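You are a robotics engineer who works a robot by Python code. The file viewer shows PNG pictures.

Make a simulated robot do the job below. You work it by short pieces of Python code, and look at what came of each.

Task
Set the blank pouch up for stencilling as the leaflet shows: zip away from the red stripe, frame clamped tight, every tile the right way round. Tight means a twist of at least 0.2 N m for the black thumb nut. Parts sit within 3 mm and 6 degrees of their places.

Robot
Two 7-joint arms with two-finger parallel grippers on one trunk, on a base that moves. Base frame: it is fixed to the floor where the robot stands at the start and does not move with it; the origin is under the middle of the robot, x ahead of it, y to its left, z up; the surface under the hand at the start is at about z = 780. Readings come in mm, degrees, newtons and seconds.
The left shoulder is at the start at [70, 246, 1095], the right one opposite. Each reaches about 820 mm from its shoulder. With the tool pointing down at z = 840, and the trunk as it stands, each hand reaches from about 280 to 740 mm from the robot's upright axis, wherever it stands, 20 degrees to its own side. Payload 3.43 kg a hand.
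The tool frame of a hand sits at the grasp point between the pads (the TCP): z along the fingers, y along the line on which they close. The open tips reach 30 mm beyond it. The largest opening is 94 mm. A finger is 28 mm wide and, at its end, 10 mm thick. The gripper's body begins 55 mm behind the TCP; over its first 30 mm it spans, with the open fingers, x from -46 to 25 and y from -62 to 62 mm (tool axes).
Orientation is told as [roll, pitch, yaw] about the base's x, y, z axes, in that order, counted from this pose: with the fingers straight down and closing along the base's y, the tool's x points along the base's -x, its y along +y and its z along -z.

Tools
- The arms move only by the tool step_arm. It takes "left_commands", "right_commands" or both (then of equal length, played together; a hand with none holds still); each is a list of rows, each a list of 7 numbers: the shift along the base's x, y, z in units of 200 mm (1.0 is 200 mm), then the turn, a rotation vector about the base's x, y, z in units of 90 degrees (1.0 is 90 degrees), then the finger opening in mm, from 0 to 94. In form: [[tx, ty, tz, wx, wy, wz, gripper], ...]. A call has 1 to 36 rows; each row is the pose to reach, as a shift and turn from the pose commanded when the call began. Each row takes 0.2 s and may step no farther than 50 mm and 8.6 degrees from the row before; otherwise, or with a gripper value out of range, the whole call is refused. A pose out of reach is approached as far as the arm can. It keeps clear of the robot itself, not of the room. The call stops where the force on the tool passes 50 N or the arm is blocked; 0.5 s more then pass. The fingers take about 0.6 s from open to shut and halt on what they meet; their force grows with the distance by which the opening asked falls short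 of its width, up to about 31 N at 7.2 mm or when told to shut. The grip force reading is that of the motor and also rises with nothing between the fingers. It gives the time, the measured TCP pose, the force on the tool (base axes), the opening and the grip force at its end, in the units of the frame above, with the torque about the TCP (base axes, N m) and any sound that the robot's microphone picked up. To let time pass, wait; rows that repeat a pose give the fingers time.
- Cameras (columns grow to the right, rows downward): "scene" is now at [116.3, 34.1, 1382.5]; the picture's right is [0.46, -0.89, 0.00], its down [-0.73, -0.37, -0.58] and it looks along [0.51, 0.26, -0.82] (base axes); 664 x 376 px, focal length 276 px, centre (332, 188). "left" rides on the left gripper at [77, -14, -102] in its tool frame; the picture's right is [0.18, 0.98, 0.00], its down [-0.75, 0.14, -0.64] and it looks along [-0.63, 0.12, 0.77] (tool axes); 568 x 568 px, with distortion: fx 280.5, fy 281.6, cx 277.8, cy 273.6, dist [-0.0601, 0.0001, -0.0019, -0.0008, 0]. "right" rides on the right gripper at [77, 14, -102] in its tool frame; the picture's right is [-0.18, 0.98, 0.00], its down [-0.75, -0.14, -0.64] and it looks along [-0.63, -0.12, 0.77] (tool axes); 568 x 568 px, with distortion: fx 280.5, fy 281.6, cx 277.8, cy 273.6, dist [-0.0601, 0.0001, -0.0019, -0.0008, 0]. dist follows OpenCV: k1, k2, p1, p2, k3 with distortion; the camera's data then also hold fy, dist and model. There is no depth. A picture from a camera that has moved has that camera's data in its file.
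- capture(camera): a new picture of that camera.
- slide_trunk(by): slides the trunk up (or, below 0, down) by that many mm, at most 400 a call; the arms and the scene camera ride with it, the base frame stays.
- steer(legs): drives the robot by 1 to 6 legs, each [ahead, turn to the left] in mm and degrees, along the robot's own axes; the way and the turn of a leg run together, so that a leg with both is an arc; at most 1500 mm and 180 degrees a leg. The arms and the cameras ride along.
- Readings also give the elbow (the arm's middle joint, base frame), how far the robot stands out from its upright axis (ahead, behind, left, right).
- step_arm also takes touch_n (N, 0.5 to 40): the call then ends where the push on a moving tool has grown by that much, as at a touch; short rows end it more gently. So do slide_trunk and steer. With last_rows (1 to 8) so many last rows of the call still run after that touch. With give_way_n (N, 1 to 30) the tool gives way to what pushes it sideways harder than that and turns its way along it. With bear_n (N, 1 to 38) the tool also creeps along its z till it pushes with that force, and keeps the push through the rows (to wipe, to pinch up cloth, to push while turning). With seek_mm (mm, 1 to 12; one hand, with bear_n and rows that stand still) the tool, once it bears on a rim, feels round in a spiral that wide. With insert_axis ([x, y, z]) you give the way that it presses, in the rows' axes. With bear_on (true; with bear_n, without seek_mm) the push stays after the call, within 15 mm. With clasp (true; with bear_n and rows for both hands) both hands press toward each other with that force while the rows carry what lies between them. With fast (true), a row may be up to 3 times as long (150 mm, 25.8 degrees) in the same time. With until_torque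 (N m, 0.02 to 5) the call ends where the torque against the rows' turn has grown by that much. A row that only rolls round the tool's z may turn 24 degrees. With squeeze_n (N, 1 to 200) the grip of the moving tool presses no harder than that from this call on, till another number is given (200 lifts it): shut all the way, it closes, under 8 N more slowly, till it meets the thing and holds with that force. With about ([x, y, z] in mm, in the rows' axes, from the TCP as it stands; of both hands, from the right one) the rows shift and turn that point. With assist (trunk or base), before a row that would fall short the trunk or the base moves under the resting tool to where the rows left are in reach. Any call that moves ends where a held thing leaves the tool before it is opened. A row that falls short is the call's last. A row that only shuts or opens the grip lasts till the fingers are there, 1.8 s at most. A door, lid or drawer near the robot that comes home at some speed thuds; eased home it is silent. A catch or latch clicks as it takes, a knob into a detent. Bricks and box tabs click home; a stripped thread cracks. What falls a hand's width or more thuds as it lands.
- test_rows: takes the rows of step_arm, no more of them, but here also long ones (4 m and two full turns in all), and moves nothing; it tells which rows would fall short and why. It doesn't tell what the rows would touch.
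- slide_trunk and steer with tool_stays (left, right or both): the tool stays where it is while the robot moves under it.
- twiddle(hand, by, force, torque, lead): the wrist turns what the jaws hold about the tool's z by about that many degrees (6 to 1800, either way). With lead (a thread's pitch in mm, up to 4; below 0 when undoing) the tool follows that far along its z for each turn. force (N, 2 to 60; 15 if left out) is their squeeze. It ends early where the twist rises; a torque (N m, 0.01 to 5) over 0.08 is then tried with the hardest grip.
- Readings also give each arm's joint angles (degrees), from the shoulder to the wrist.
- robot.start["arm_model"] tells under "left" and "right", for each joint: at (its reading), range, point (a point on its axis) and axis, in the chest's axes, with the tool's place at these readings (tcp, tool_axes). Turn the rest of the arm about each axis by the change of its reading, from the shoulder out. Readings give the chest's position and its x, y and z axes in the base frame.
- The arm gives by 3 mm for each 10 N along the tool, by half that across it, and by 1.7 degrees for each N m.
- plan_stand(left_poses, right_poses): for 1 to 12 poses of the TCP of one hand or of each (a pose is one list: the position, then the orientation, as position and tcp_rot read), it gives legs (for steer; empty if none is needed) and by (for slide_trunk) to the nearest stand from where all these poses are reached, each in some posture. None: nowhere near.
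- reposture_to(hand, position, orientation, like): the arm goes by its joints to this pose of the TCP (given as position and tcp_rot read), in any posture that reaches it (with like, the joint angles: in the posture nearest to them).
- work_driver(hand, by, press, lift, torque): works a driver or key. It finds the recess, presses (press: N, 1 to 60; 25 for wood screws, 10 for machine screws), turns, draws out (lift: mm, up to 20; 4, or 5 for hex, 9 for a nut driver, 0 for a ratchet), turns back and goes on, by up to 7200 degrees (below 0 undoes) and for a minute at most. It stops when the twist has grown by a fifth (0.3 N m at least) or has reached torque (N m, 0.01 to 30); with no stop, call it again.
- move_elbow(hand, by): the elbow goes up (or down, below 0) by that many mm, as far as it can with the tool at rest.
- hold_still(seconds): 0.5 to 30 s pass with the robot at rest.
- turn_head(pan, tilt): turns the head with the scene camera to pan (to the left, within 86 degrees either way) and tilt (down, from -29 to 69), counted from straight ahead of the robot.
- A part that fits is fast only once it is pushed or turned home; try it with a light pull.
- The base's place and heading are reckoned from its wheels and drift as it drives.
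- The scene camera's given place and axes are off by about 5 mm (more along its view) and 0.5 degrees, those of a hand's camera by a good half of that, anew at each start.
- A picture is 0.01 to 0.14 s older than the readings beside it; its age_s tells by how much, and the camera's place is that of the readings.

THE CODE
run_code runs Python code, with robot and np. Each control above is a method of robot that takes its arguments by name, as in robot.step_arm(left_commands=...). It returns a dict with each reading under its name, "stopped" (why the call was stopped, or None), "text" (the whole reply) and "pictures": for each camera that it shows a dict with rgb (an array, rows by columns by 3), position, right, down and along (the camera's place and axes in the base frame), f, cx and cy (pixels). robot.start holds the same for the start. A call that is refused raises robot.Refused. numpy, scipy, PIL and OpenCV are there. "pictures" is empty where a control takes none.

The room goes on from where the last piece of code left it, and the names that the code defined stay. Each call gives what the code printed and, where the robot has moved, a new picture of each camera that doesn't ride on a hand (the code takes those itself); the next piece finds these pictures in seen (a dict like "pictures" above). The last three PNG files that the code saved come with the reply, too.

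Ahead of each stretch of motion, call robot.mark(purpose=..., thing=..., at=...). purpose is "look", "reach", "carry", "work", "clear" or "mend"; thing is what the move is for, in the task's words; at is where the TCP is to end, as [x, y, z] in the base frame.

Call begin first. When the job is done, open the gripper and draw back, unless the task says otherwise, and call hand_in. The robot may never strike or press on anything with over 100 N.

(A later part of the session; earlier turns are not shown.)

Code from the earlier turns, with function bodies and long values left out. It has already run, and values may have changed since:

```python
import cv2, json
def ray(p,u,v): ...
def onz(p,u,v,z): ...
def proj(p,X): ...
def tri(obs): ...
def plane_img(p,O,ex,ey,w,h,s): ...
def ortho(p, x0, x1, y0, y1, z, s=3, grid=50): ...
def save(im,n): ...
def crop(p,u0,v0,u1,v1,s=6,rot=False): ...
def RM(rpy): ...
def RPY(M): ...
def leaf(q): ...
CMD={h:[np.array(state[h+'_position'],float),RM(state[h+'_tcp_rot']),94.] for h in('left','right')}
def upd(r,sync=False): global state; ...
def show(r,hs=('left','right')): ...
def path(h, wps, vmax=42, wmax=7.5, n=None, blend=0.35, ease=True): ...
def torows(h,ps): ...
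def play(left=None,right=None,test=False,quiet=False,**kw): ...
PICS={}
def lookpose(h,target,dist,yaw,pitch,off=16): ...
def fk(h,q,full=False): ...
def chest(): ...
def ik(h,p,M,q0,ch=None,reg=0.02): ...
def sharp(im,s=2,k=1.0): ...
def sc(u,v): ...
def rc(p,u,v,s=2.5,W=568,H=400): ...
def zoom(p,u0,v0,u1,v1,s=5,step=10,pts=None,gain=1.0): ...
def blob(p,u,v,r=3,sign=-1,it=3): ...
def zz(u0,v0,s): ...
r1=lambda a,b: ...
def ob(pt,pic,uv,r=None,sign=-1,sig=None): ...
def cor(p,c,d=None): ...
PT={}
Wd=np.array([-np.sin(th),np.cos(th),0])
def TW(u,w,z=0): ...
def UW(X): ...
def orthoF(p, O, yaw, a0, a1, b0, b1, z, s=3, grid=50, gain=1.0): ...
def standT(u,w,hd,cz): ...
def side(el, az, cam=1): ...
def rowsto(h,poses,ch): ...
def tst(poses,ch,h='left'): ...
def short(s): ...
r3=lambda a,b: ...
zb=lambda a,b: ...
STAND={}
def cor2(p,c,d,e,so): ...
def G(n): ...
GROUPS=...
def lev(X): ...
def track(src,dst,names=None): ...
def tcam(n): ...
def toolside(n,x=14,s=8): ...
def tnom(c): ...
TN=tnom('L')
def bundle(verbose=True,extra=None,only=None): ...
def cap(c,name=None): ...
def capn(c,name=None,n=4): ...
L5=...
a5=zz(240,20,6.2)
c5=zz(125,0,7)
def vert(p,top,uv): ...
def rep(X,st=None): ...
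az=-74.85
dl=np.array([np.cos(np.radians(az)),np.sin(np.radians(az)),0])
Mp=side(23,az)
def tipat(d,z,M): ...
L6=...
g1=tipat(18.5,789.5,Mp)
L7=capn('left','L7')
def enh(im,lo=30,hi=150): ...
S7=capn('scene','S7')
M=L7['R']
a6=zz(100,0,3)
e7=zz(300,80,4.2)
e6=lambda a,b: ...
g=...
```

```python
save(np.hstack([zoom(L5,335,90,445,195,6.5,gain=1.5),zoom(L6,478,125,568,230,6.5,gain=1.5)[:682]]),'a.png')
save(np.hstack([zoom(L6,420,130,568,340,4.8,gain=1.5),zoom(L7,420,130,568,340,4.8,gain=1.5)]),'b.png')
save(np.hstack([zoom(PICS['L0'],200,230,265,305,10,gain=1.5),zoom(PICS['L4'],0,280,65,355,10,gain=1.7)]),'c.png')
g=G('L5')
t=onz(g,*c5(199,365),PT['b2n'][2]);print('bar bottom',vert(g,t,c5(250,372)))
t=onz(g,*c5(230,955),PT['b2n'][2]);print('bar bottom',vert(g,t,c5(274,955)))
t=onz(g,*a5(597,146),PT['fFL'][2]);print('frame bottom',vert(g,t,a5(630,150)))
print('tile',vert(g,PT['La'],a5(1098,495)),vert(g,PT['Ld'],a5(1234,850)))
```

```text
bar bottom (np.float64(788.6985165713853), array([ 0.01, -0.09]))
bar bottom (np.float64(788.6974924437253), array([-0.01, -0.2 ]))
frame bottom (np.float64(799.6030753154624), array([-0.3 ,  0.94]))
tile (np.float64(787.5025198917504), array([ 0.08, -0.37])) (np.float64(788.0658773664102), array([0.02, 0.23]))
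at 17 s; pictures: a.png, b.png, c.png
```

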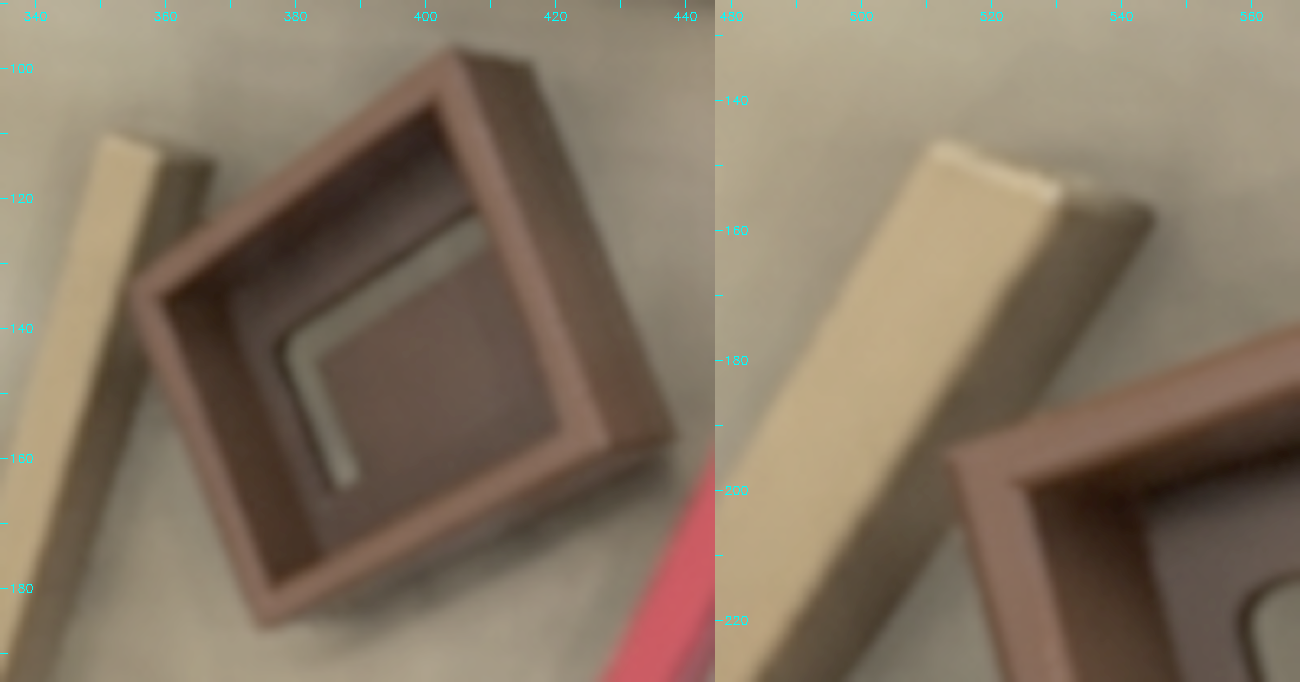

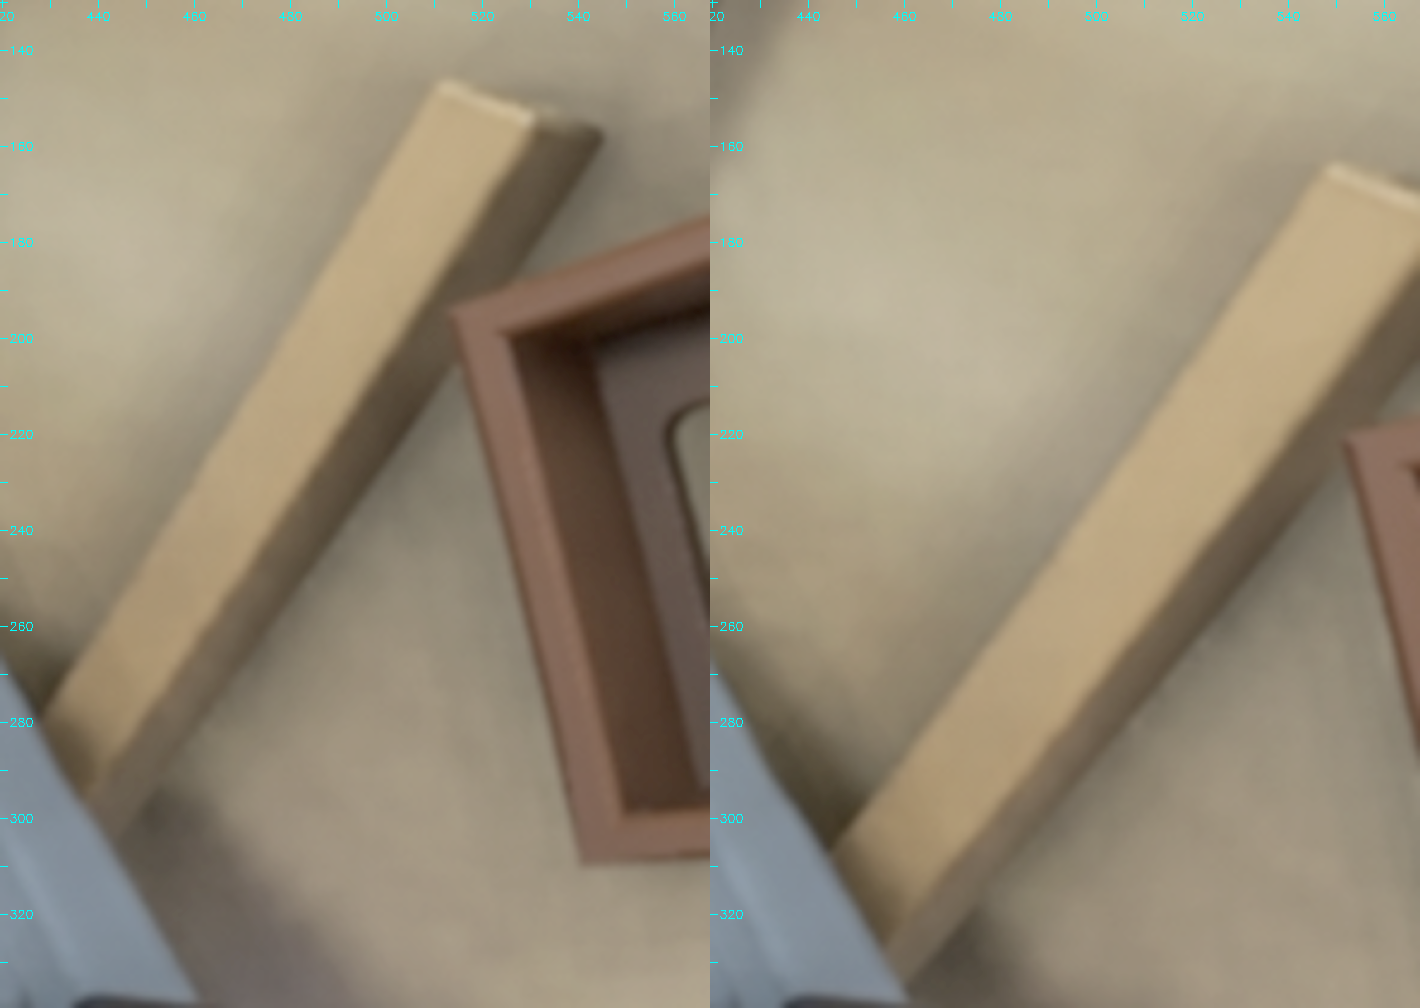

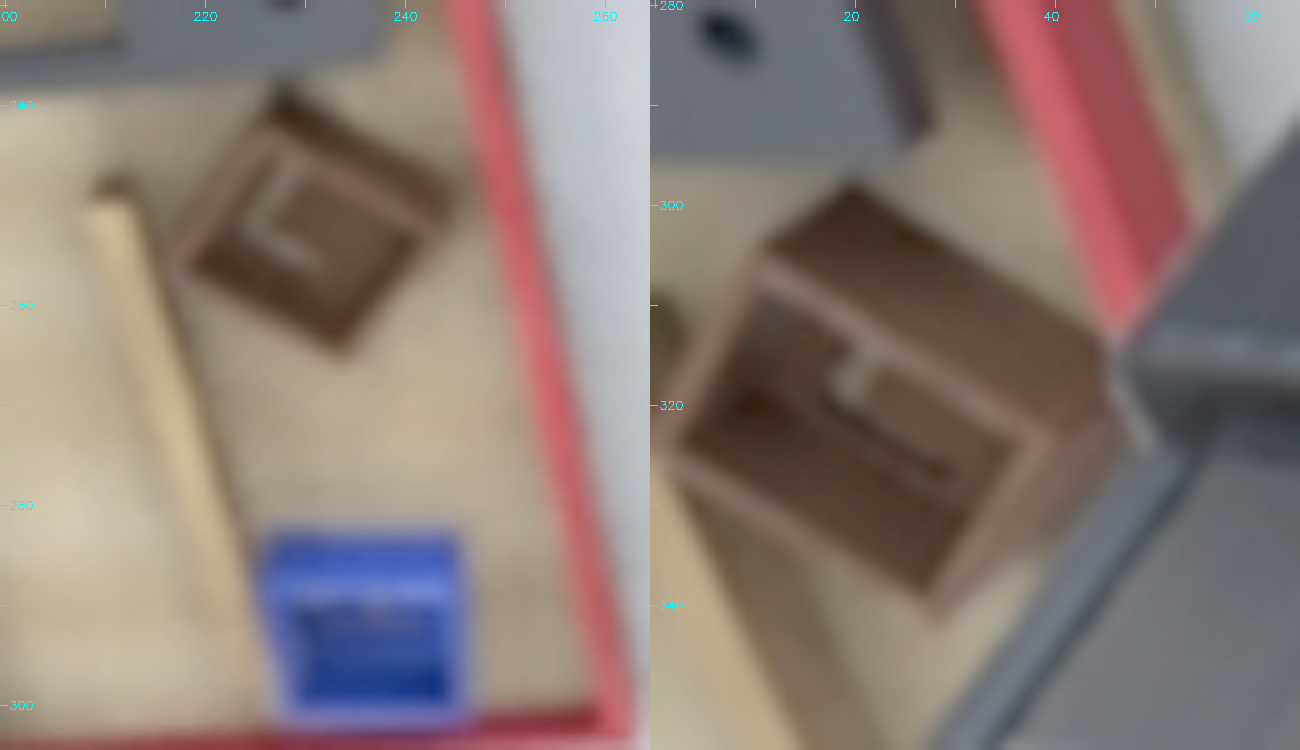

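```python
q0=zz(200,230,10);q4=lambda a,b:zz(0,280,10)(a-650,b);q5=zz(335,90,6.5);q6=lambda a,b:zz(478,125,6.5)(a-715,b);b6=zz(420,130,4.8);b7=lambda a,b:zz(420,130,4.8)(a-710,b)
for n,l0,l4,l5 in[('La',(268,120),(760,245),(453,44)),('Lb',(166,268),(648,440),(127,289)),('Lc',(345,364),(935,614),(262,632)),('Ld',(447,222),(1054,435),(613,440)),('Lab',(283,83),(855,176),(531,62)),('Ldb',(462,190),None,(680,434))]:
    ob(n,'L0',q0(*l0),sig=.7);ob(n,'L5',q5(*l5),sig=.5)
    if l4: ob(n,'L4',q4(*l4),sig=.7)
ob('Lb','L6',q6(947,454),sig=.5);ob('Lb','L7',b7(1341,432),sig=.5);ob('Lc','L6',b6(578,866),sig=.5)
ob('Li','L5',q5(163,298),sig=.4);ob('Li','L6',q6(1026,485),sig=.4);ob('Li','L7',b7(1405,461),sig=.5)
ob('st1','L5',q5(101,131),sig=.5);ob('st1','L6',q6(932,139),sig=.5);ob('st1','L7',b7(1325,159),sig=.5);ob('st1','L0',q0(88,202),sig=.7)
ob('st2','L5',q5(163,148),sig=.5);ob('st2','L6',q6(1066,183),sig=.5);ob('st2','L0',q0(132,198),sig=.7)
ob('st3','L5',q5(217,159),sig=.6);ob('st3','L6',q6(1160,207),sig=.8);ob('st3','L0',q0(134,178),sig=.7)
GROUPS[-2].append('Li');GROUPS.append(['Lab','Ldb'])
_lev=lev
def lev(X):
    o=_lev(X)
    for a,b in(('La','Lab'),('Ld','Ldb'),('st2','st3')): o+=list((X[a]-X[b])[:2]/.2)
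    return o
bundle(only=['L5','L6','L7'])
print([(k,UW(PT[k])) for k in['st1','st2','st3','zNL','zFL','pNL','La','Lab']])
print([np.linalg.norm(PT[a]-PT[b]) for a,b in[('La','Lb'),('Lb','Lc'),('Lc','Ld'),('Ld','La')]])
zf=PT['Lab'][2]
for k,e,pts in(('L7',e7,[(535,160),(383,545),(470,160),(310,560)]),('L6',e6,[(1148,140),(1010,500),(1078,135),(925,540)])):
    g=G(k);f=[onz(g,*e(*q),zf) for q in pts[:2]];print(k,[UW(x) for x in f])
    wv=np.mean([UW(x)[1] for x in f])
    for q in pts[2:]:
        d=ray(g,*e(*q));o=g['position'];print('  top edge',UW(o+d*(wv-o@Wd)/(d@Wd)))
# fingertip as placed by the picture's refined pose
def toolpose(n):
    g=G(n);t=cor(TN,'L');A=np.array([g['right'],g['down'],g['along']]).T;B=np.array([t['right'],t['down'],t['along']]).T
    M=A@B.T;return g['position']-M@t['position'],M
T,M=toolpose('L7');print(T,L7['tcp'],[UW(T+M@np.array(v)) for v in([0,57,30],[0,47,30])])
```

```text
{'S': array([ 2.19, -1.67,  0.05, -0.27,  0.31,  0.36]), 'L': array([ 0.89, -0.45,  2.91, -0.07, -0.43, -0.49]), 'R': array([ 0.74,  2.17,  7.28,  0.07, -0.06, -0.09])} rms 0.6488298890360745 {0: array([0., 0., 0.]), 1: array([-1.4 , -0.55, -0.04])} fing [[0.2, 0.0], [-0.3, -0.1], [-1.2, 0.6], [0.5, 1.0]]
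fFL [564.86 384.69 805.3 ] {'L5': [-0.1, -0.2]}
fFR [661.33  73.47 805.46] {'L5': [-0.3, 0.1], 'L6': [0.2, 0.1], 'L7': [0.3, -1.2]}
b2n [744.72   7.89 799.71] {'L5': [-0.1, -0.1], 'L6': [-0.2, 0.0], 'L7': [-0.0, 0.4]}
b2f [824.63  32.85 799.69] {'L5': [0.3, 0.0]}
tFL [736.33 469.33 797.64] {'L5': [-0.1, 0.2]}
tFR [892.05 -35.47 797.66] {'L5': [0.3, 0.1], 'L6': [0.0, 1.0], 'L7': [0.5, 0.7]}
pNR [704.81  27.2  792.09] {'L5': [0.3, 0.2]}
pNL [630.54 302.64 811.58] {'L5': [-0.4, 0.4]}
pFL [765.68 339.28 811.98] {'L5': [0.5, -0.1]}
pFR [841.16  63.09 790.62] {'L5': [0.9, -0.9]}
stripN [618.97 355.75 797.39] {'L5': [-0.2, 0.4]}
zNL [633.45 298.44 812.8 ] {'L5': [0.7, -0.1], 'L6': [-0.1, -0.1], 'L7': [-0.0, 0.1]}
zFL [639.6  299.62 812.35] {'L5': [0.7, 0.4], 'L6': [-0.1, -0.1], 'L7': [-0.1, -0.0]}
zNR [705.43  31.89 793.21] {'L5': [-0.3, -0.5], 'L6': [-0.0, 0.1], 'L7': [0.2, 0.3]}
zFR [711.37  34.01 793.08] {'L5': [0.0, -0.2], 'L6': [-0.1, -0.0], 'L7': [0.1, 0.1]}
La [593.84 383.26 802.62] {'L5': [0.3, 0.3]}
Lb [627.65 367.6  802.68] {'L5': [0.6, -0.1], 'L6': [0.3, 0.1], 'L7': [-0.4, -0.1]}
Lc [643.57 401.48 802.62] {'L5': [-0.3, 0.2], 'L6': [0.2, -0.3]}
Ld [608.98 416.82 802.63] {'L5': [-0.1, -0.0]}
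st1 [619.12 353.86 799.98] {'L5': [0.5, 0.2], 'L6': [0.1, 0.0], 'L7': [-0.2, -0.2]}
st2 [616.78 360.53 799.91] {'L5': [-0.5, -0.0], 'L6': [0.2, 0.2]}
st3 [616.86 360.6  789.59] {'L5': [0.0, -0.7], 'L6': [-0.3, 0.0]}
Lab [593.86 383.31 787.88] {'L5': [0.0, -0.0]}
Ldb [609.   416.84 787.93] {'L5': [-0.1, 0.0]}
Li [626.25 371.14 802.54] {'L5': [-0.2, -0.1], 'L6': [-0.3, -0.0], 'L7': [0.4, 0.1]}
{'L5': array([ 0.42, -0.05,  0.01,  0.05,  0.12,  0.06]), 'L6': array([ 0.23, -0.09, -0.24, -0.06,  0.01, -0.05]), 'L7': array([-0.66, -0.48,  0.61, -0.02,  0.02,  0.01])}
[('st1', array([695.53, 157.39, 799.98])), ('st2', array([695.24, 164.45, 799.91])), ('st3', array([695.34, 164.49, 789.59])), ('zNL', array([693.03, 100.2 , 812.8 ])), ('zFL', array([699.25,  99.53, 812.35])), ('pNL', array([691.47, 105.06, 811.58])), ('La', array([679.95, 192.9 , 802.62])), ('Lab', array([679.98, 192.93, 787.88]))]
[np.float64(37.26561066402486), np.float64(37.434591146578335), np.float64(37.830539421200136), np.float64(36.814885747546754)]
L7 [array([696.84,  99.67, 787.88]), array([740.26, 101.87, 787.88])]
  top edge [697.9  100.77 798.18]
  top edge [742.7  100.77 797.71]
L6 [array([697.32, 100.05, 787.88]), array([741.84, 101.4 , 787.88])]
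  top edge [698.2  100.72 799.34]
  top edge [748.04 100.72 799.45]
[696.71 329.05 852.91] [697.6 328.4 852.2] [array([762.27, 105.73, 788.71]), array([762.17, 101.81, 797.91])]
at 17 s; pictures: none, as the robot has not moved
```

```python
ims=[]
for k in('R1','S2','S7','R0'):
    STAND.setdefault(k,0)
    ims.append(cv2.resize(orthoF(G(k),[0,0],17,660,720,-200,180,794,3.8,grid=20,gain=1.3),None,fx=1,fy=1))
save(np.vstack(ims),'a.png')
ims=[]
for k in('L5','L6','L7'):
    im=orthoF(G(k),[0,0],17,680,850,70,120,788,6,grid=0).astype(float)
    gr=im.mean(2);ims.append(np.clip((im-45)*255/85,0,255).astype(np.uint8))
    for a,b in((705,720),(725,740),(805,820)):
        pr=gr[int((850-b)*6):int((850-a)*6)].mean(0);d=np.gradient(cv2.GaussianBlur(pr[None],(0,0),2)[0])
        from scipy.signal import find_peaks
        pk,_=find_peaks(np.abs(d),height=.35);print(k,a,[(round(120-i/6,1),round(d[i],1)) for i in pk])
save(np.hstack(ims),'b.png')
```

```text
L5 705 [(np.float64(107.3), np.float64(-1.3)), (np.float64(96.3), np.float64(-0.4)), (np.float64(79.3), np.float64(3.3))]
L5 725 [(np.float64(106.7), np.float64(-1.1)), (np.float64(96.7), np.float64(-0.4)), (np.float64(79.0), np.float64(3.6))]
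L5 805 [(np.float64(105.2), np.float64(-0.8)), (np.float64(102.8), np.float64(-1.0)), (np.float64(98.3), np.float64(-0.4)), (np.float64(96.0), np.float64(-0.5)), (np.float64(76.0), np.float64(2.6))]
L6 705 [(np.float64(107.0), np.float64(-1.4)), (np.float64(100.8), np.float64(-1.5)), (np.float64(90.8), np.float64(-1.0)), (np.float64(83.0), np.float64(2.4)), (np.float64(79.8), np.float64(3.8))]
L6 725 [(np.float64(106.3), np.float64(-1.1)), (np.float64(101.7), np.float64(-1.6)), (np.float64(91.0), np.float64(-0.8)), (np.float64(82.3), np.float64(2.8)), (np.float64(79.5), np.float64(4.0))]
L6 805 [(np.float64(105.0), np.float64(-1.4)), (np.float64(91.3), np.float64(-0.5)), (np.float64(80.3), np.float64(1.8)), (np.float64(76.7), np.float64(1.6))]
L7 705 [(np.float64(107.3), np.float64(-1.5)), (np.float64(100.3), np.float64(-1.4)), (np.float64(91.8), np.float64(-1.1)), (np.float64(85.0), np.float64(2.8)), (np.float64(82.2), np.float64(4.4)), (np.float64(71.5), np.float64(-0.8))]
L7 725 [(np.float64(106.3), np.float64(-1.1)), (np.float64(101.2), np.float64(-1.2)), (np.float64(91.7), np.float64(-0.9)), (np.float64(84.2), np.float64(2.8)), (np.float64(81.7), np.float64(4.7))]
L7 805 [(np.float64(104.0), np.float64(-1.5)), (np.float64(91.7), np.float64(-0.7)), (np.float64(82.0), np.float64(1.7)), (np.float64(78.5), np.float64(2.0))]
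at 17 s; pictures: a.png, b.png
```

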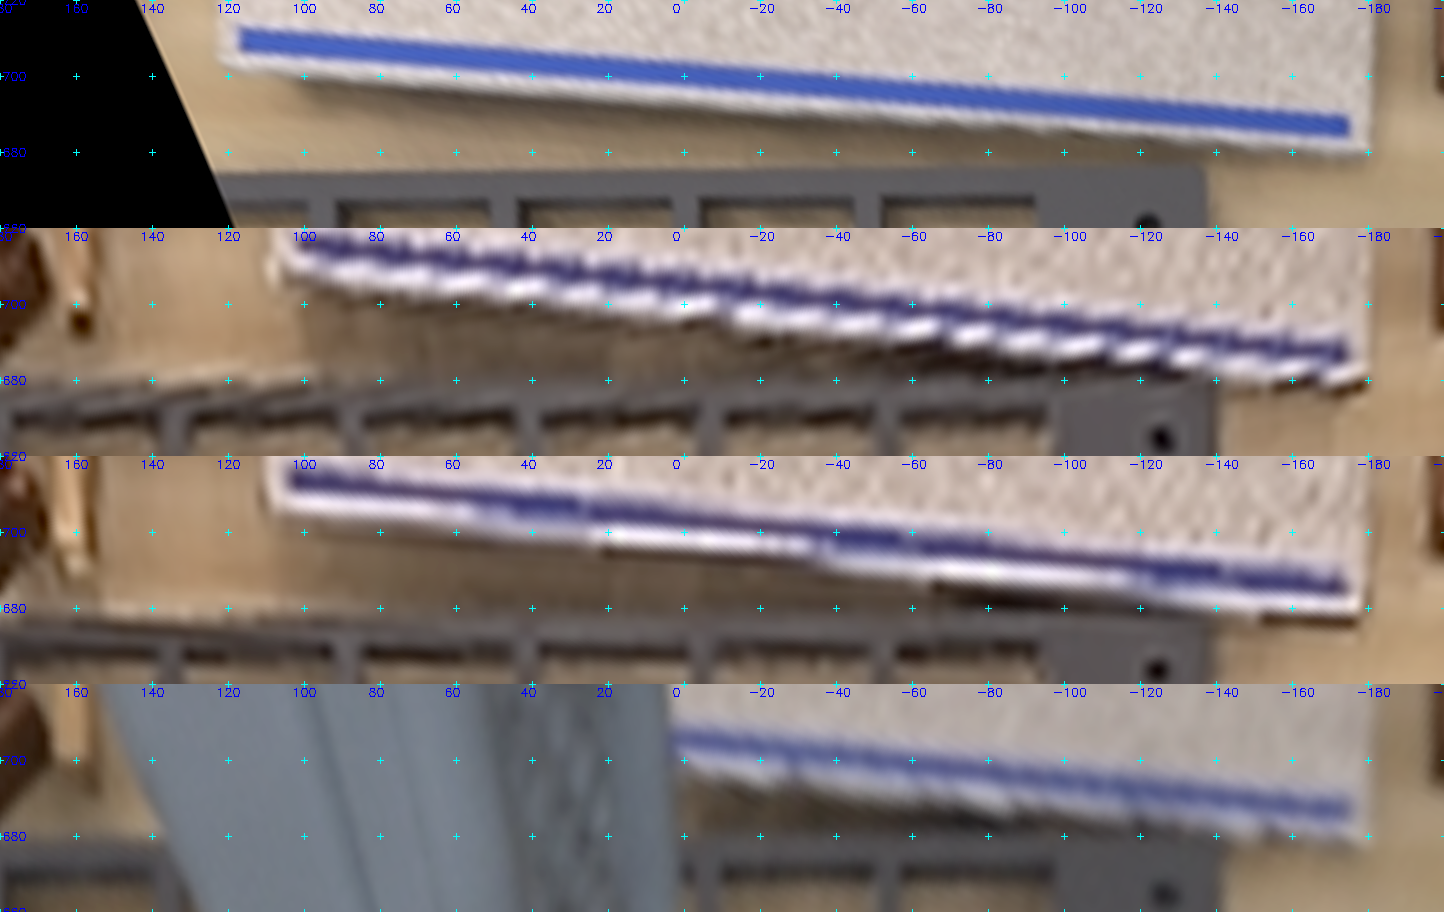

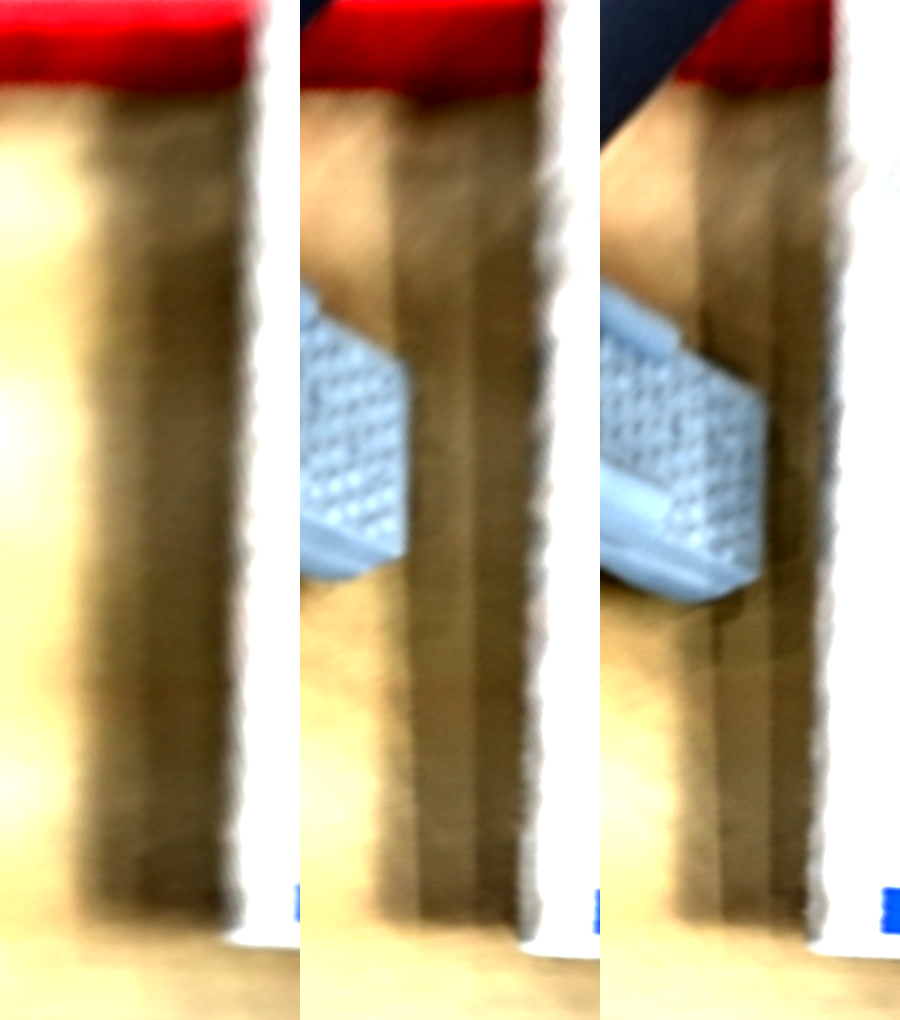

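```python
pe=rep((PT['pNL']+PT['pFL'])/2)
M1=side(21,az);M2=side(16,az)
g1=tipat(20.5,791,M2)
robot.mark(purpose='reach',thing='blank pouch',at=g1.tolist())
r=play(left=path('left',[(tipat(3,791,M1),M1),(g1,M2)],vmax=6,wmax=2),touch_n=4)
L8=capn('left','L8');g=G('L8')
save(zoom(L8,100,0,568,340,3,pts=proj(g,[PT[k] for k in['pNL','pFL','pNR','pFR','zNL','zFL']])),'a.png')
M=L8['R'];print([UW(L8['tcp']+M@np.array(v)) for v in([0,57,30],[0,47,30])])
```

```text
t 18.6 stopped: None
  left [700.9, 312.6, 854.1] [-74.1, 0.0, 14.9] F [-0.2, 0.9, -0.2] T [0.01, 0.01, -0.01] gap 94.2 gf 0.0 J [92.7, 45.3, 11.9, 37.9, 89.0, -104.9, -2.3]
L8 cam in tool [  77.28  -14.42 -101.23] read-cmd [-0.34 -2.24  0.04] fk-cmd [ 0.34 -2.34  1.08] rot read-cmd [-0.1  -0.03 -0.25]
[array([761.18,  80.79, 791.06]), array([761.08,  78.05, 800.68])]
at 19 s; pictures: scene, a.png
```

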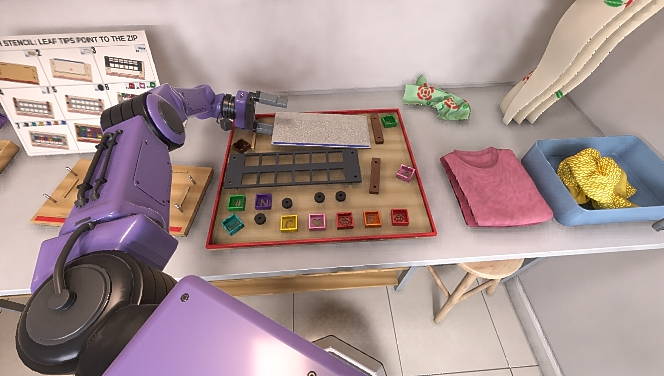

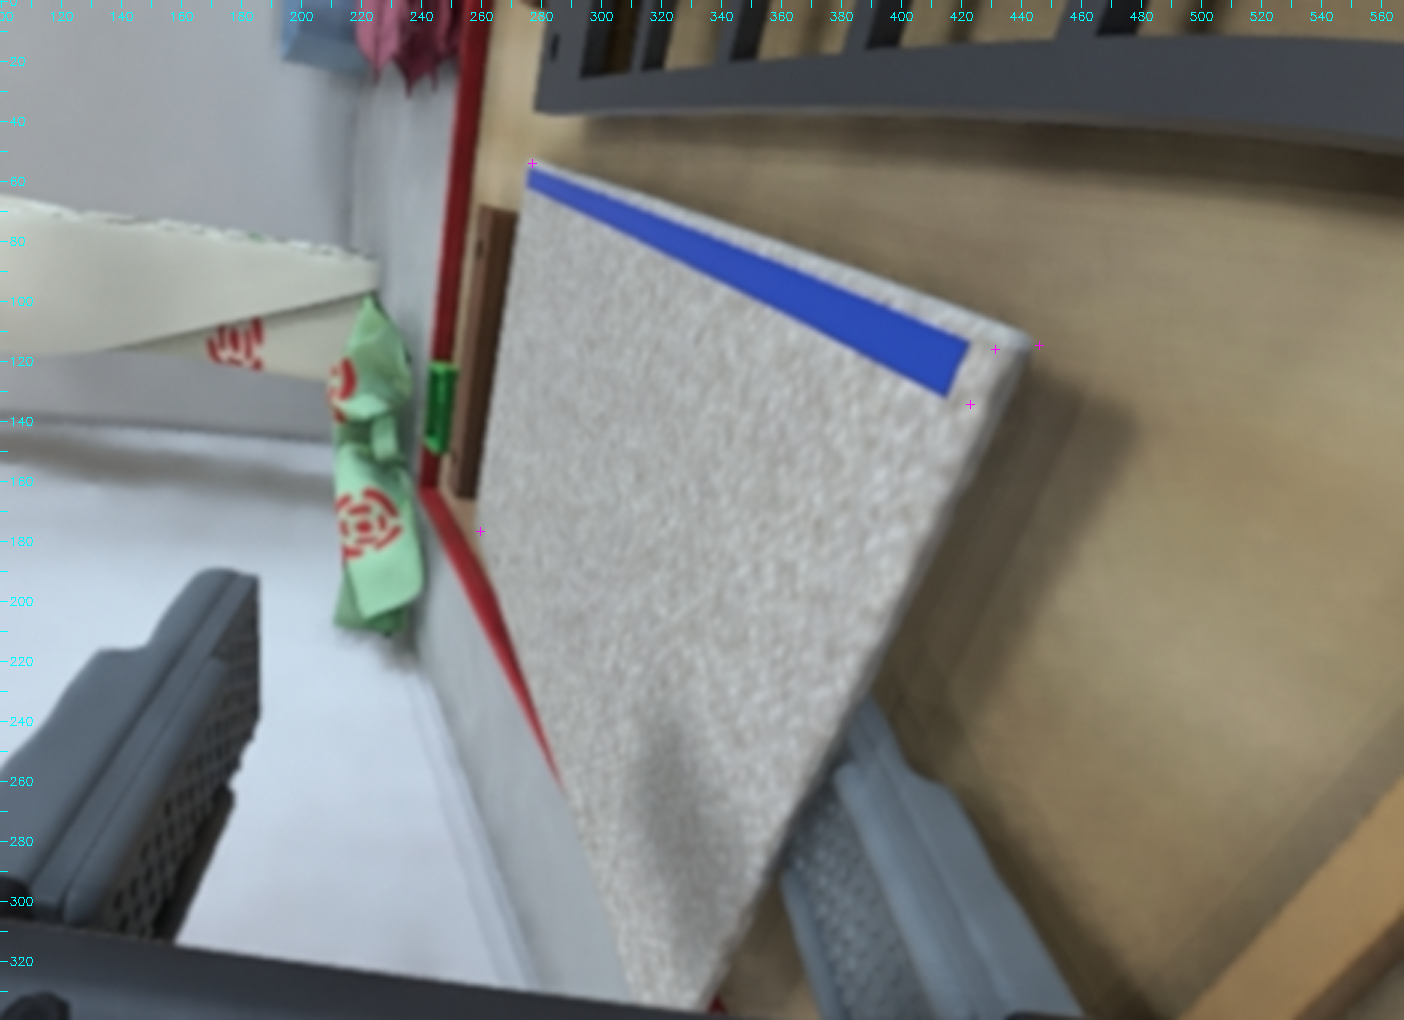

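```python
p0=CMD['left'][0].copy();g2=p0-3.5*dl+[0,0,17]
robot.mark(purpose='reach',thing='blank pouch',at=g2.tolist())
pl=[(p0+(g2-p0)*min(1,t*1.15),M2,94*(1-t)) for t in np.linspace(0,1,9)[1:]];pl+=[(g2,M2,0)]*2
r=play(left=pl)
L9=capn('left','L9');S9=capn('scene','S9')
save(zoom(L9,100,0,568,340,3),'a.png');save(zoom(S9,190,70,400,180,6.5),'b.png')
```

```text
t 21.2 stopped: None
  left [699.0, 317.3, 870.5] [-74.1, 0.1, 14.9] F [-0.6, 0.4, -0.2] T [0.02, 0.02, -0.01] gap 3.8 gf 30.9 J [96.6, 46.4, 10.7, 40.4, 87.3, -104.6, -1.7]
L9 cam in tool [  76.35  -13.84 -101.33] read-cmd [-1.32 -0.92 -0.56] fk-cmd [ 0.96 -1.74  0.51] rot read-cmd [-0.12  0.07 -0.25]
at 21 s; pictures: scene, a.png, b.png
```

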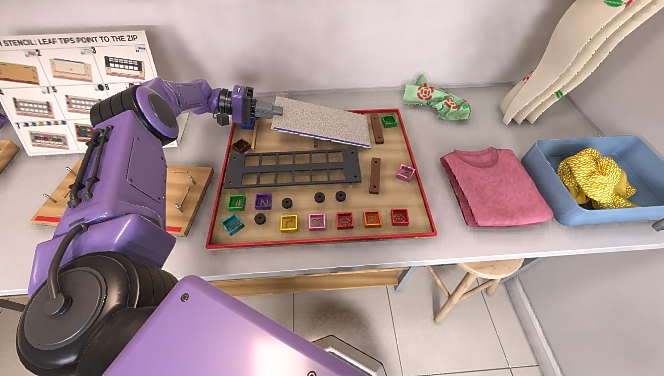

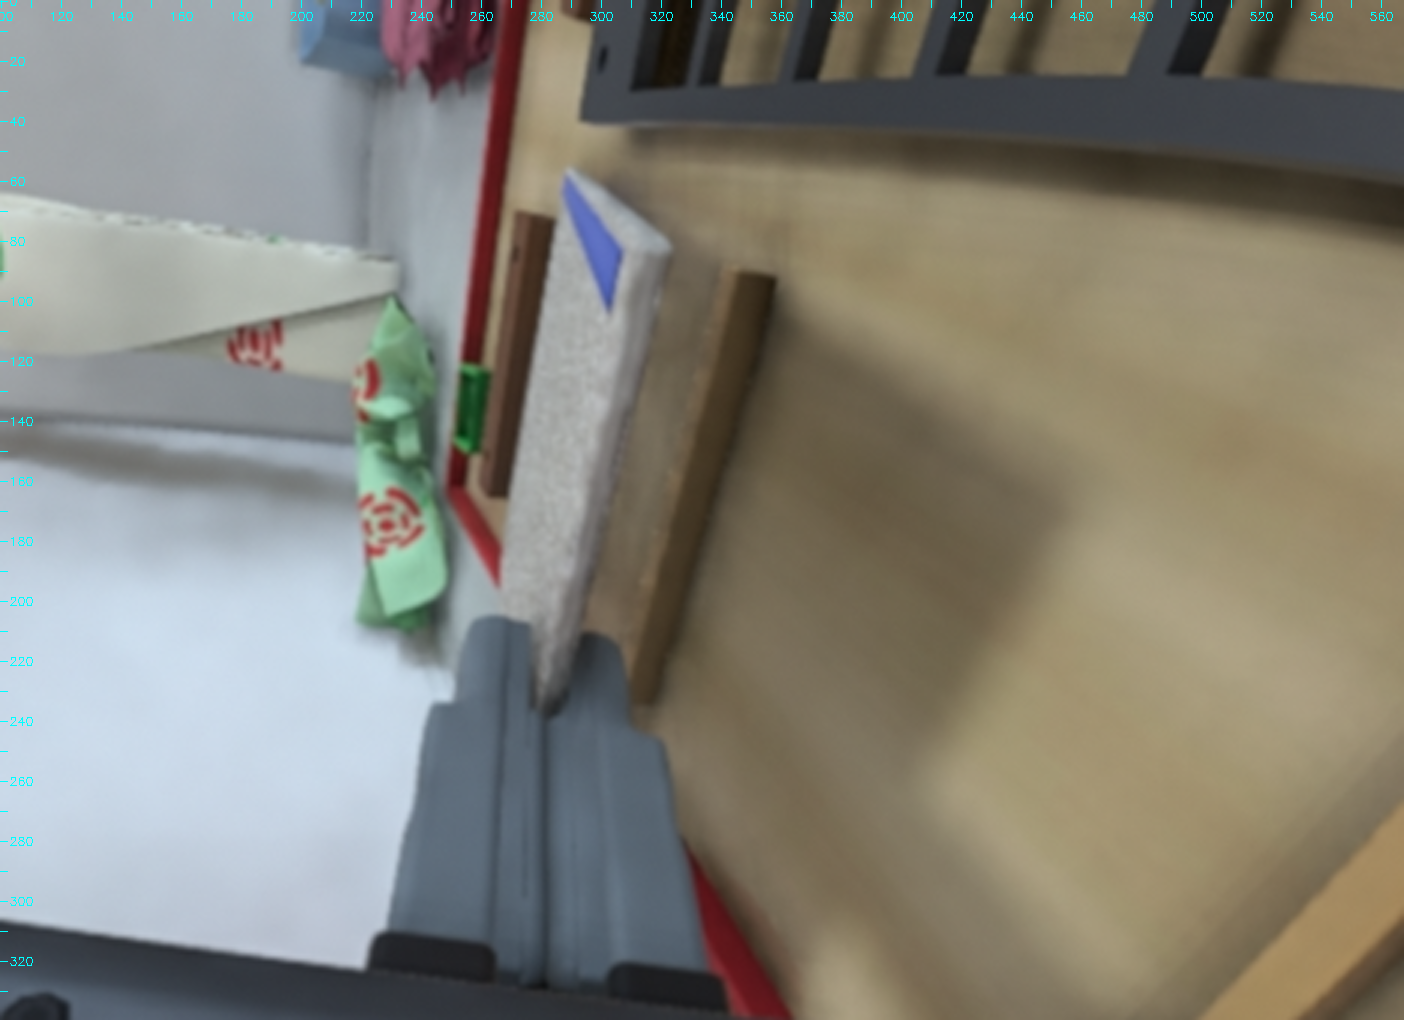

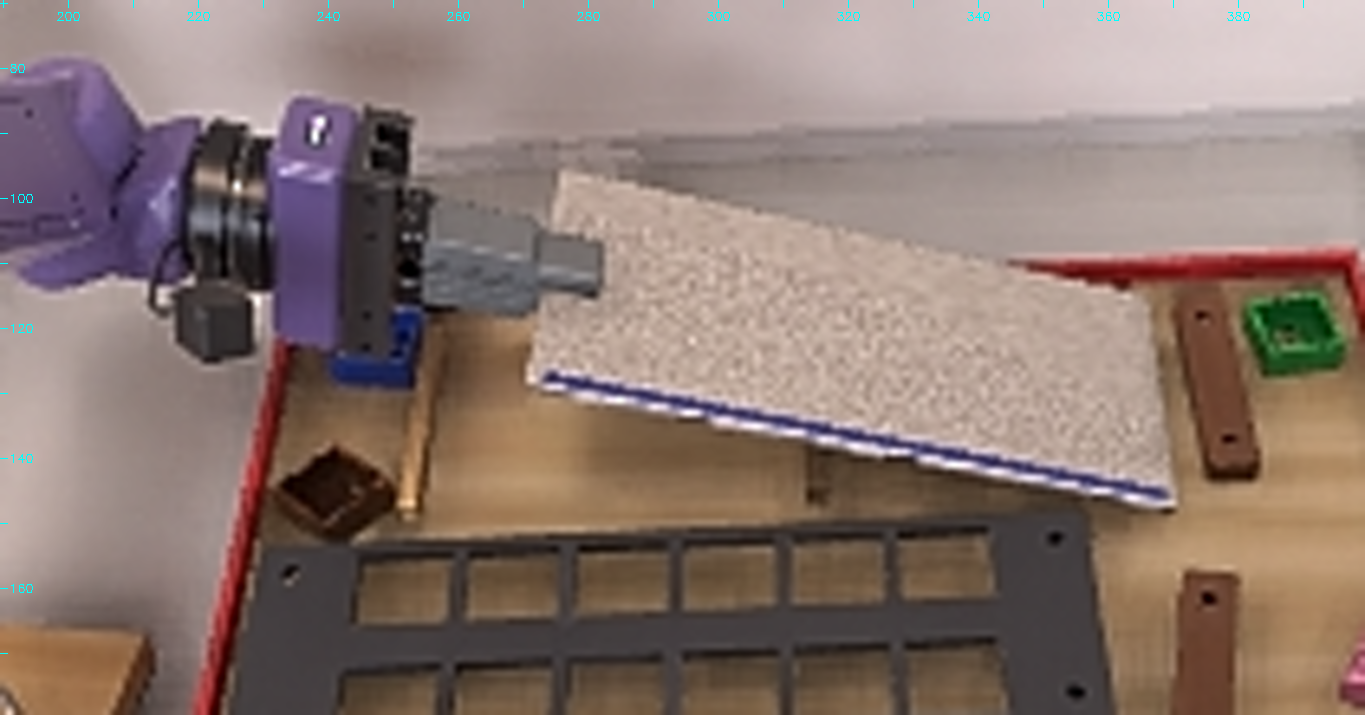

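```python
def boardframe():
    P4=np.array([PT['st'+k] for k in('NR','FR','NL','FL')]);c=P4.mean(0);v=(P4[2]+P4[3]-P4[0]-P4[1]);yaw=np.degrees(np.arctan2(v[1],v[0]))-90
    return c,yaw
BC,BY=boardframe();print(BC,BY,[np.linalg.norm(PT['st'+a]-PT['st'+b]) for a,b in[('NR','FR'),('NL','FL'),('NR','NL'),('FR','FL')]],'board z',PT['rNR'][2],np.mean([PT[k] for k in('BNR','BFR','BNL','BFL')],0))
def BF(a,b,z):
    t=np.radians(BY);return np.array([BC[0]+a*np.cos(t)-b*np.sin(t),BC[1]+a*np.sin(t)+b*np.cos(t),z])
def AB(X):
    t=np.radians(BY);d=np.asarray(X)-BC;return np.array([d[0]*np.cos(t)+d[1]*np.sin(t),-d[0]*np.sin(t)+d[1]*np.cos(t),X[2]])
print([(k,AB(PT[k])) for k in('BNR','BFR','BNL','BFL','rNR','rFR','rNL','rFL')])
print('pouch',[np.linalg.norm(PT[a]-PT[b]) for a,b in[('pNL','pFL'),('pNR','pFR'),('pNL','pNR'),('pFL','pFR'),('zNL','zNR'),('zNL','zFL')]])
TC=cor(TN,'L')
def tplane(u,v,ax,val):
    d=ray(TC,u,v);o=TC['position'];return o+d*(val-o[ax])/d[ax]
print('edge between fingers',tplane(*a6(548,716),0,10),tplane(*a6(548,716),0,14))
print('grip corner',tplane(*a6(651,247),2,7),tplane(*a6(672,247),2,7),'far corner',tplane(*a6(569,168),2,294),'zip',tplane(*a6(623,255),2,12),tplane(*a6(610,316),2,12),tplane(*a6(565,176),2,289))
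T9,M9=toolpose('L9');s9=zz(190,70,6.5)
for q in[(561,171),(529,382),(1175,503),(1143,290)]:
    g=G('S9');d=M9.T@ray(g,*s9(*q));o=M9.T@(g['position']-T9);print(o+d*(-2-o[1])/d[1])
save(orthoF(G('L4'),BC,BY,-110,110,-200,200,PT['rNR'][2]+4,3.6,grid=10),'a.png')
save(orthoF(G('L0'),BC,BY,-110,110,-200,200,PT['rNR'][2]+4,3.6,grid=10),'b.png')
```

```text
[397.94 606.75 827.99] 8.789426799377878 [np.float64(84.34198037104115), np.float64(84.29712417708626), np.float64(326.27557709357234), np.float64(326.34130214473123)] board z 796.3237953215969 [398.45 606.66 796.23]
[('BNR', array([ -98.8 , -189.94,  795.92])), ('BFR', array([  99.68, -189.56,  796.4 ])), ('BNL', array([-98.44, 188.62, 796.28])), ('BFL', array([ 99.52, 190.23, 796.31])), ('rNR', array([ -95.18, -179.65,  796.32])), ('rFR', array([ -83.87, -179.63,  796.33])), ('rNL', array([-95.46, 179.17, 796.35])), ('rFL', array([-83.7 , 179.57, 796.32]))]
pouch [np.float64(140.02275750401932), np.float64(140.99959693861197), np.float64(285.94805657705666), np.float64(287.11469524903106), np.float64(276.79181331455186), np.float64(6.273020997501165)]
edge between fingers [10.    0.96  8.45] [14.    0.16  2.13]
grip corner [70.07  0.06  7.  ] [70.51  2.22  7.  ] far corner [ 69.87  -2.24 294.  ] zip [68.39 -2.17 12.  ] [62.21 -2.16 12.  ] [ 67.23  -3.32 289.  ]
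[-66.81  -2.     8.86]
[70.56 -2.    9.16]
[ 68.85  -2.   294.12]
[-73.6   -2.   292.26]
at 21 s; pictures: a.png, b.png
```

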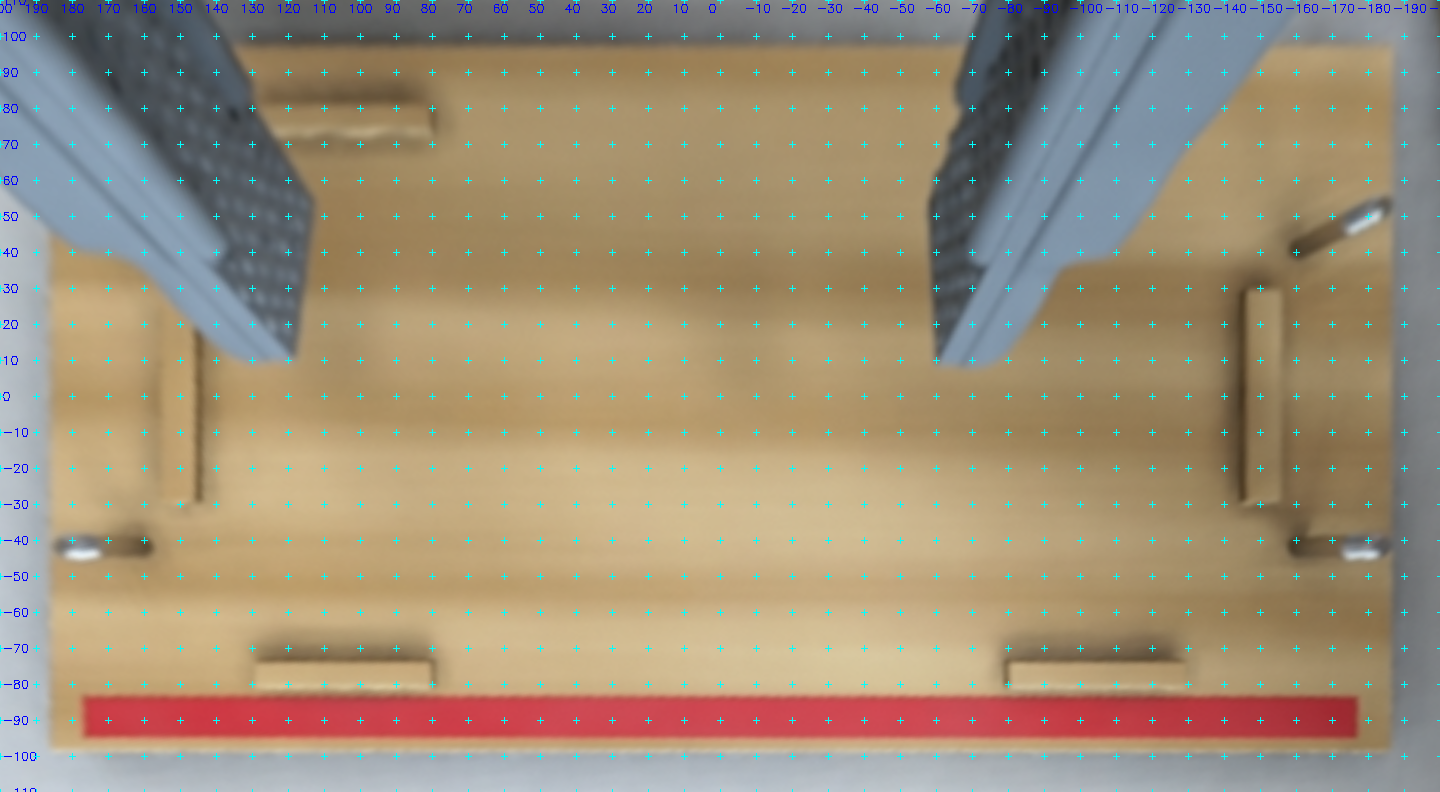

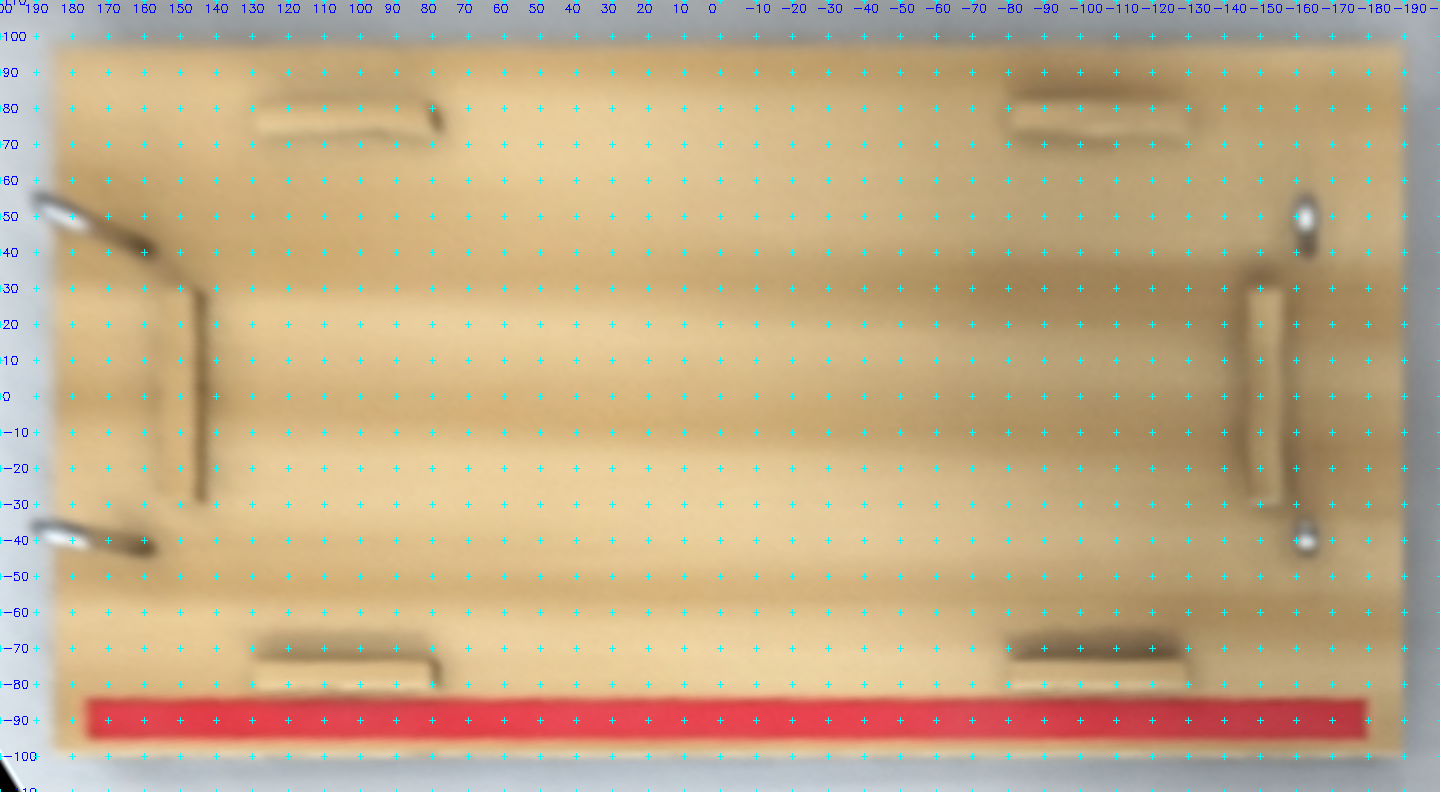

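```python
ZB=796.3
Mb=side(16,BY+90)
def farat(a,b,z,M,far=(0,2,294)): return rep(BF(a,b,z))-M@np.array(far,float)
hov=farat(0,141,ZB+16,Mb);print(hov,UW(hov))
wps=[(TW(745,98,935),side(17,az+4)),(TW(668,30,960),side(18,17-50)),(TW(622,25,962),side(19,17)),(TW(560,115,962),side(19,17+42)),(TW(525,235,950),side(17,17+72)),(hov+[0,0,28]-8*Mb[:,2],Mb),(hov,Mb)]
pl=path('left',wps,vmax=36,wmax=7.6,blend=.45);print(len(pl))
for p,M,g_ in pl[::2]:
    cs=[UW(p+M@np.array([x,2,294])) for x in(-70,70)];print(UW(p).round(),cs[0].round(),cs[1].round())
r=play(left=pl,test=True)
```

```text
[420.42 468.13 895.26] [538.92 324.76 895.26]
28
[758.  99. 888.] [ 824. -183.  804.] [ 684. -182.  804.]
[735.  89. 938.] [ 838. -181.  849.] [ 699. -197.  849.]
[705.  63. 948.] [ 874. -171.  857.] [ 744. -223.  858.]
[678.  41. 956.] [ 901. -141.  864.] [ 789. -225.  864.]
[658.  30. 960.] [920. -88. 866.] [ 833. -198.  866.]
[643.  27. 961.] [926. -18. 866.] [ 871. -147.  866.]
[629.  29. 962.] [914.  58. 865.] [893. -80. 865.]
[611.  44. 962.] [878. 146. 864.] [895.   7. 864.]
[590.  71. 962.] [822. 239. 864.] [874. 109. 864.]
[568. 106. 962.] [749. 328. 864.] [833. 215. 864.]
[549. 154. 958.] [667. 416. 864.] [776. 329. 863.]
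[532. 213. 952.] [579. 498. 862.] [707. 442. 862.]
[532. 278. 937.] [526. 568. 852.] [663. 536. 852.]
[538. 322. 907.] [509. 611. 824.] [648. 591. 824.]
every row is in reach
at 21 s; pictures: scene
```

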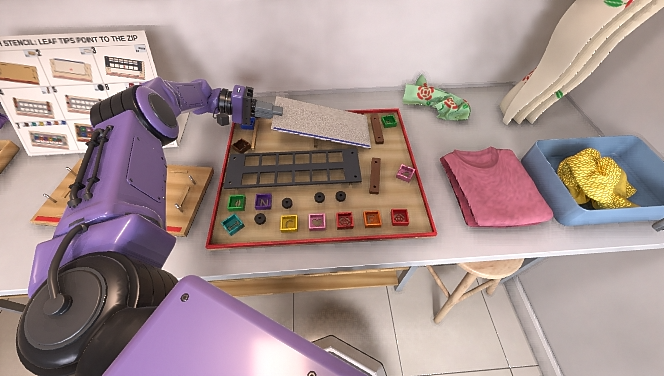

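```python
h1=hov+[0,0,14]
wps=[(TW(738,98,938),side(17,az+4)),(TW(652,30,960),side(19,17-50)),(TW(604,22,962),side(20,17)),(TW(548,112,962),side(20,17+42)),(TW(522,235,952),side(17,17+72)),(h1+[0,0,18]-10*Mb[:,2],Mb),(h1,Mb)]
pl=path('left',wps,vmax=36,wmax=7.4,blend=.45)
r=play(left=pl,test=True)
if 'every row' in r['text']:
    robot.mark(purpose='carry',thing='blank pouch',at=h1.tolist())
    play(left=pl+pl[-1:])
    L10=capn('left','L10');S10=capn('scene','S10');g=G('L10')
    save(zoom(L10,100,0,568,340,3,pts=proj(g,[PT['st'+k] for k in['NR','FR','NL','FL']]+[PT['sb'+k] for k in['NR','FR','NL','FL']]+[PT[k] for k in('BFL','BFR','BNL','rNL','rFL')])),'a.png');save(zoom(S10,0,100,240,260,6),'b.png')
```

```text
every row is in reach
t 30.6 stopped: None
  left [419.9, 465.7, 909.4] [-73.8, -0.1, -171.5] F [0.7, 0.1, -1.4] T [-0.14, -0.04, 0.03] gap 3.8 gf 31.4 J [152.6, 56.9, -10.4, 125.7, 9.5, 141.0, 15.2]
L10 cam in tool [  76.33  -13.38 -101.38] read-cmd [-0.52 -2.43  0.14] fk-cmd [-0.25 -2.4   0.29] rot read-cmd [-0.21  0.07 -0.29]
at 31 s; pictures: scene, a.png, b.png
```

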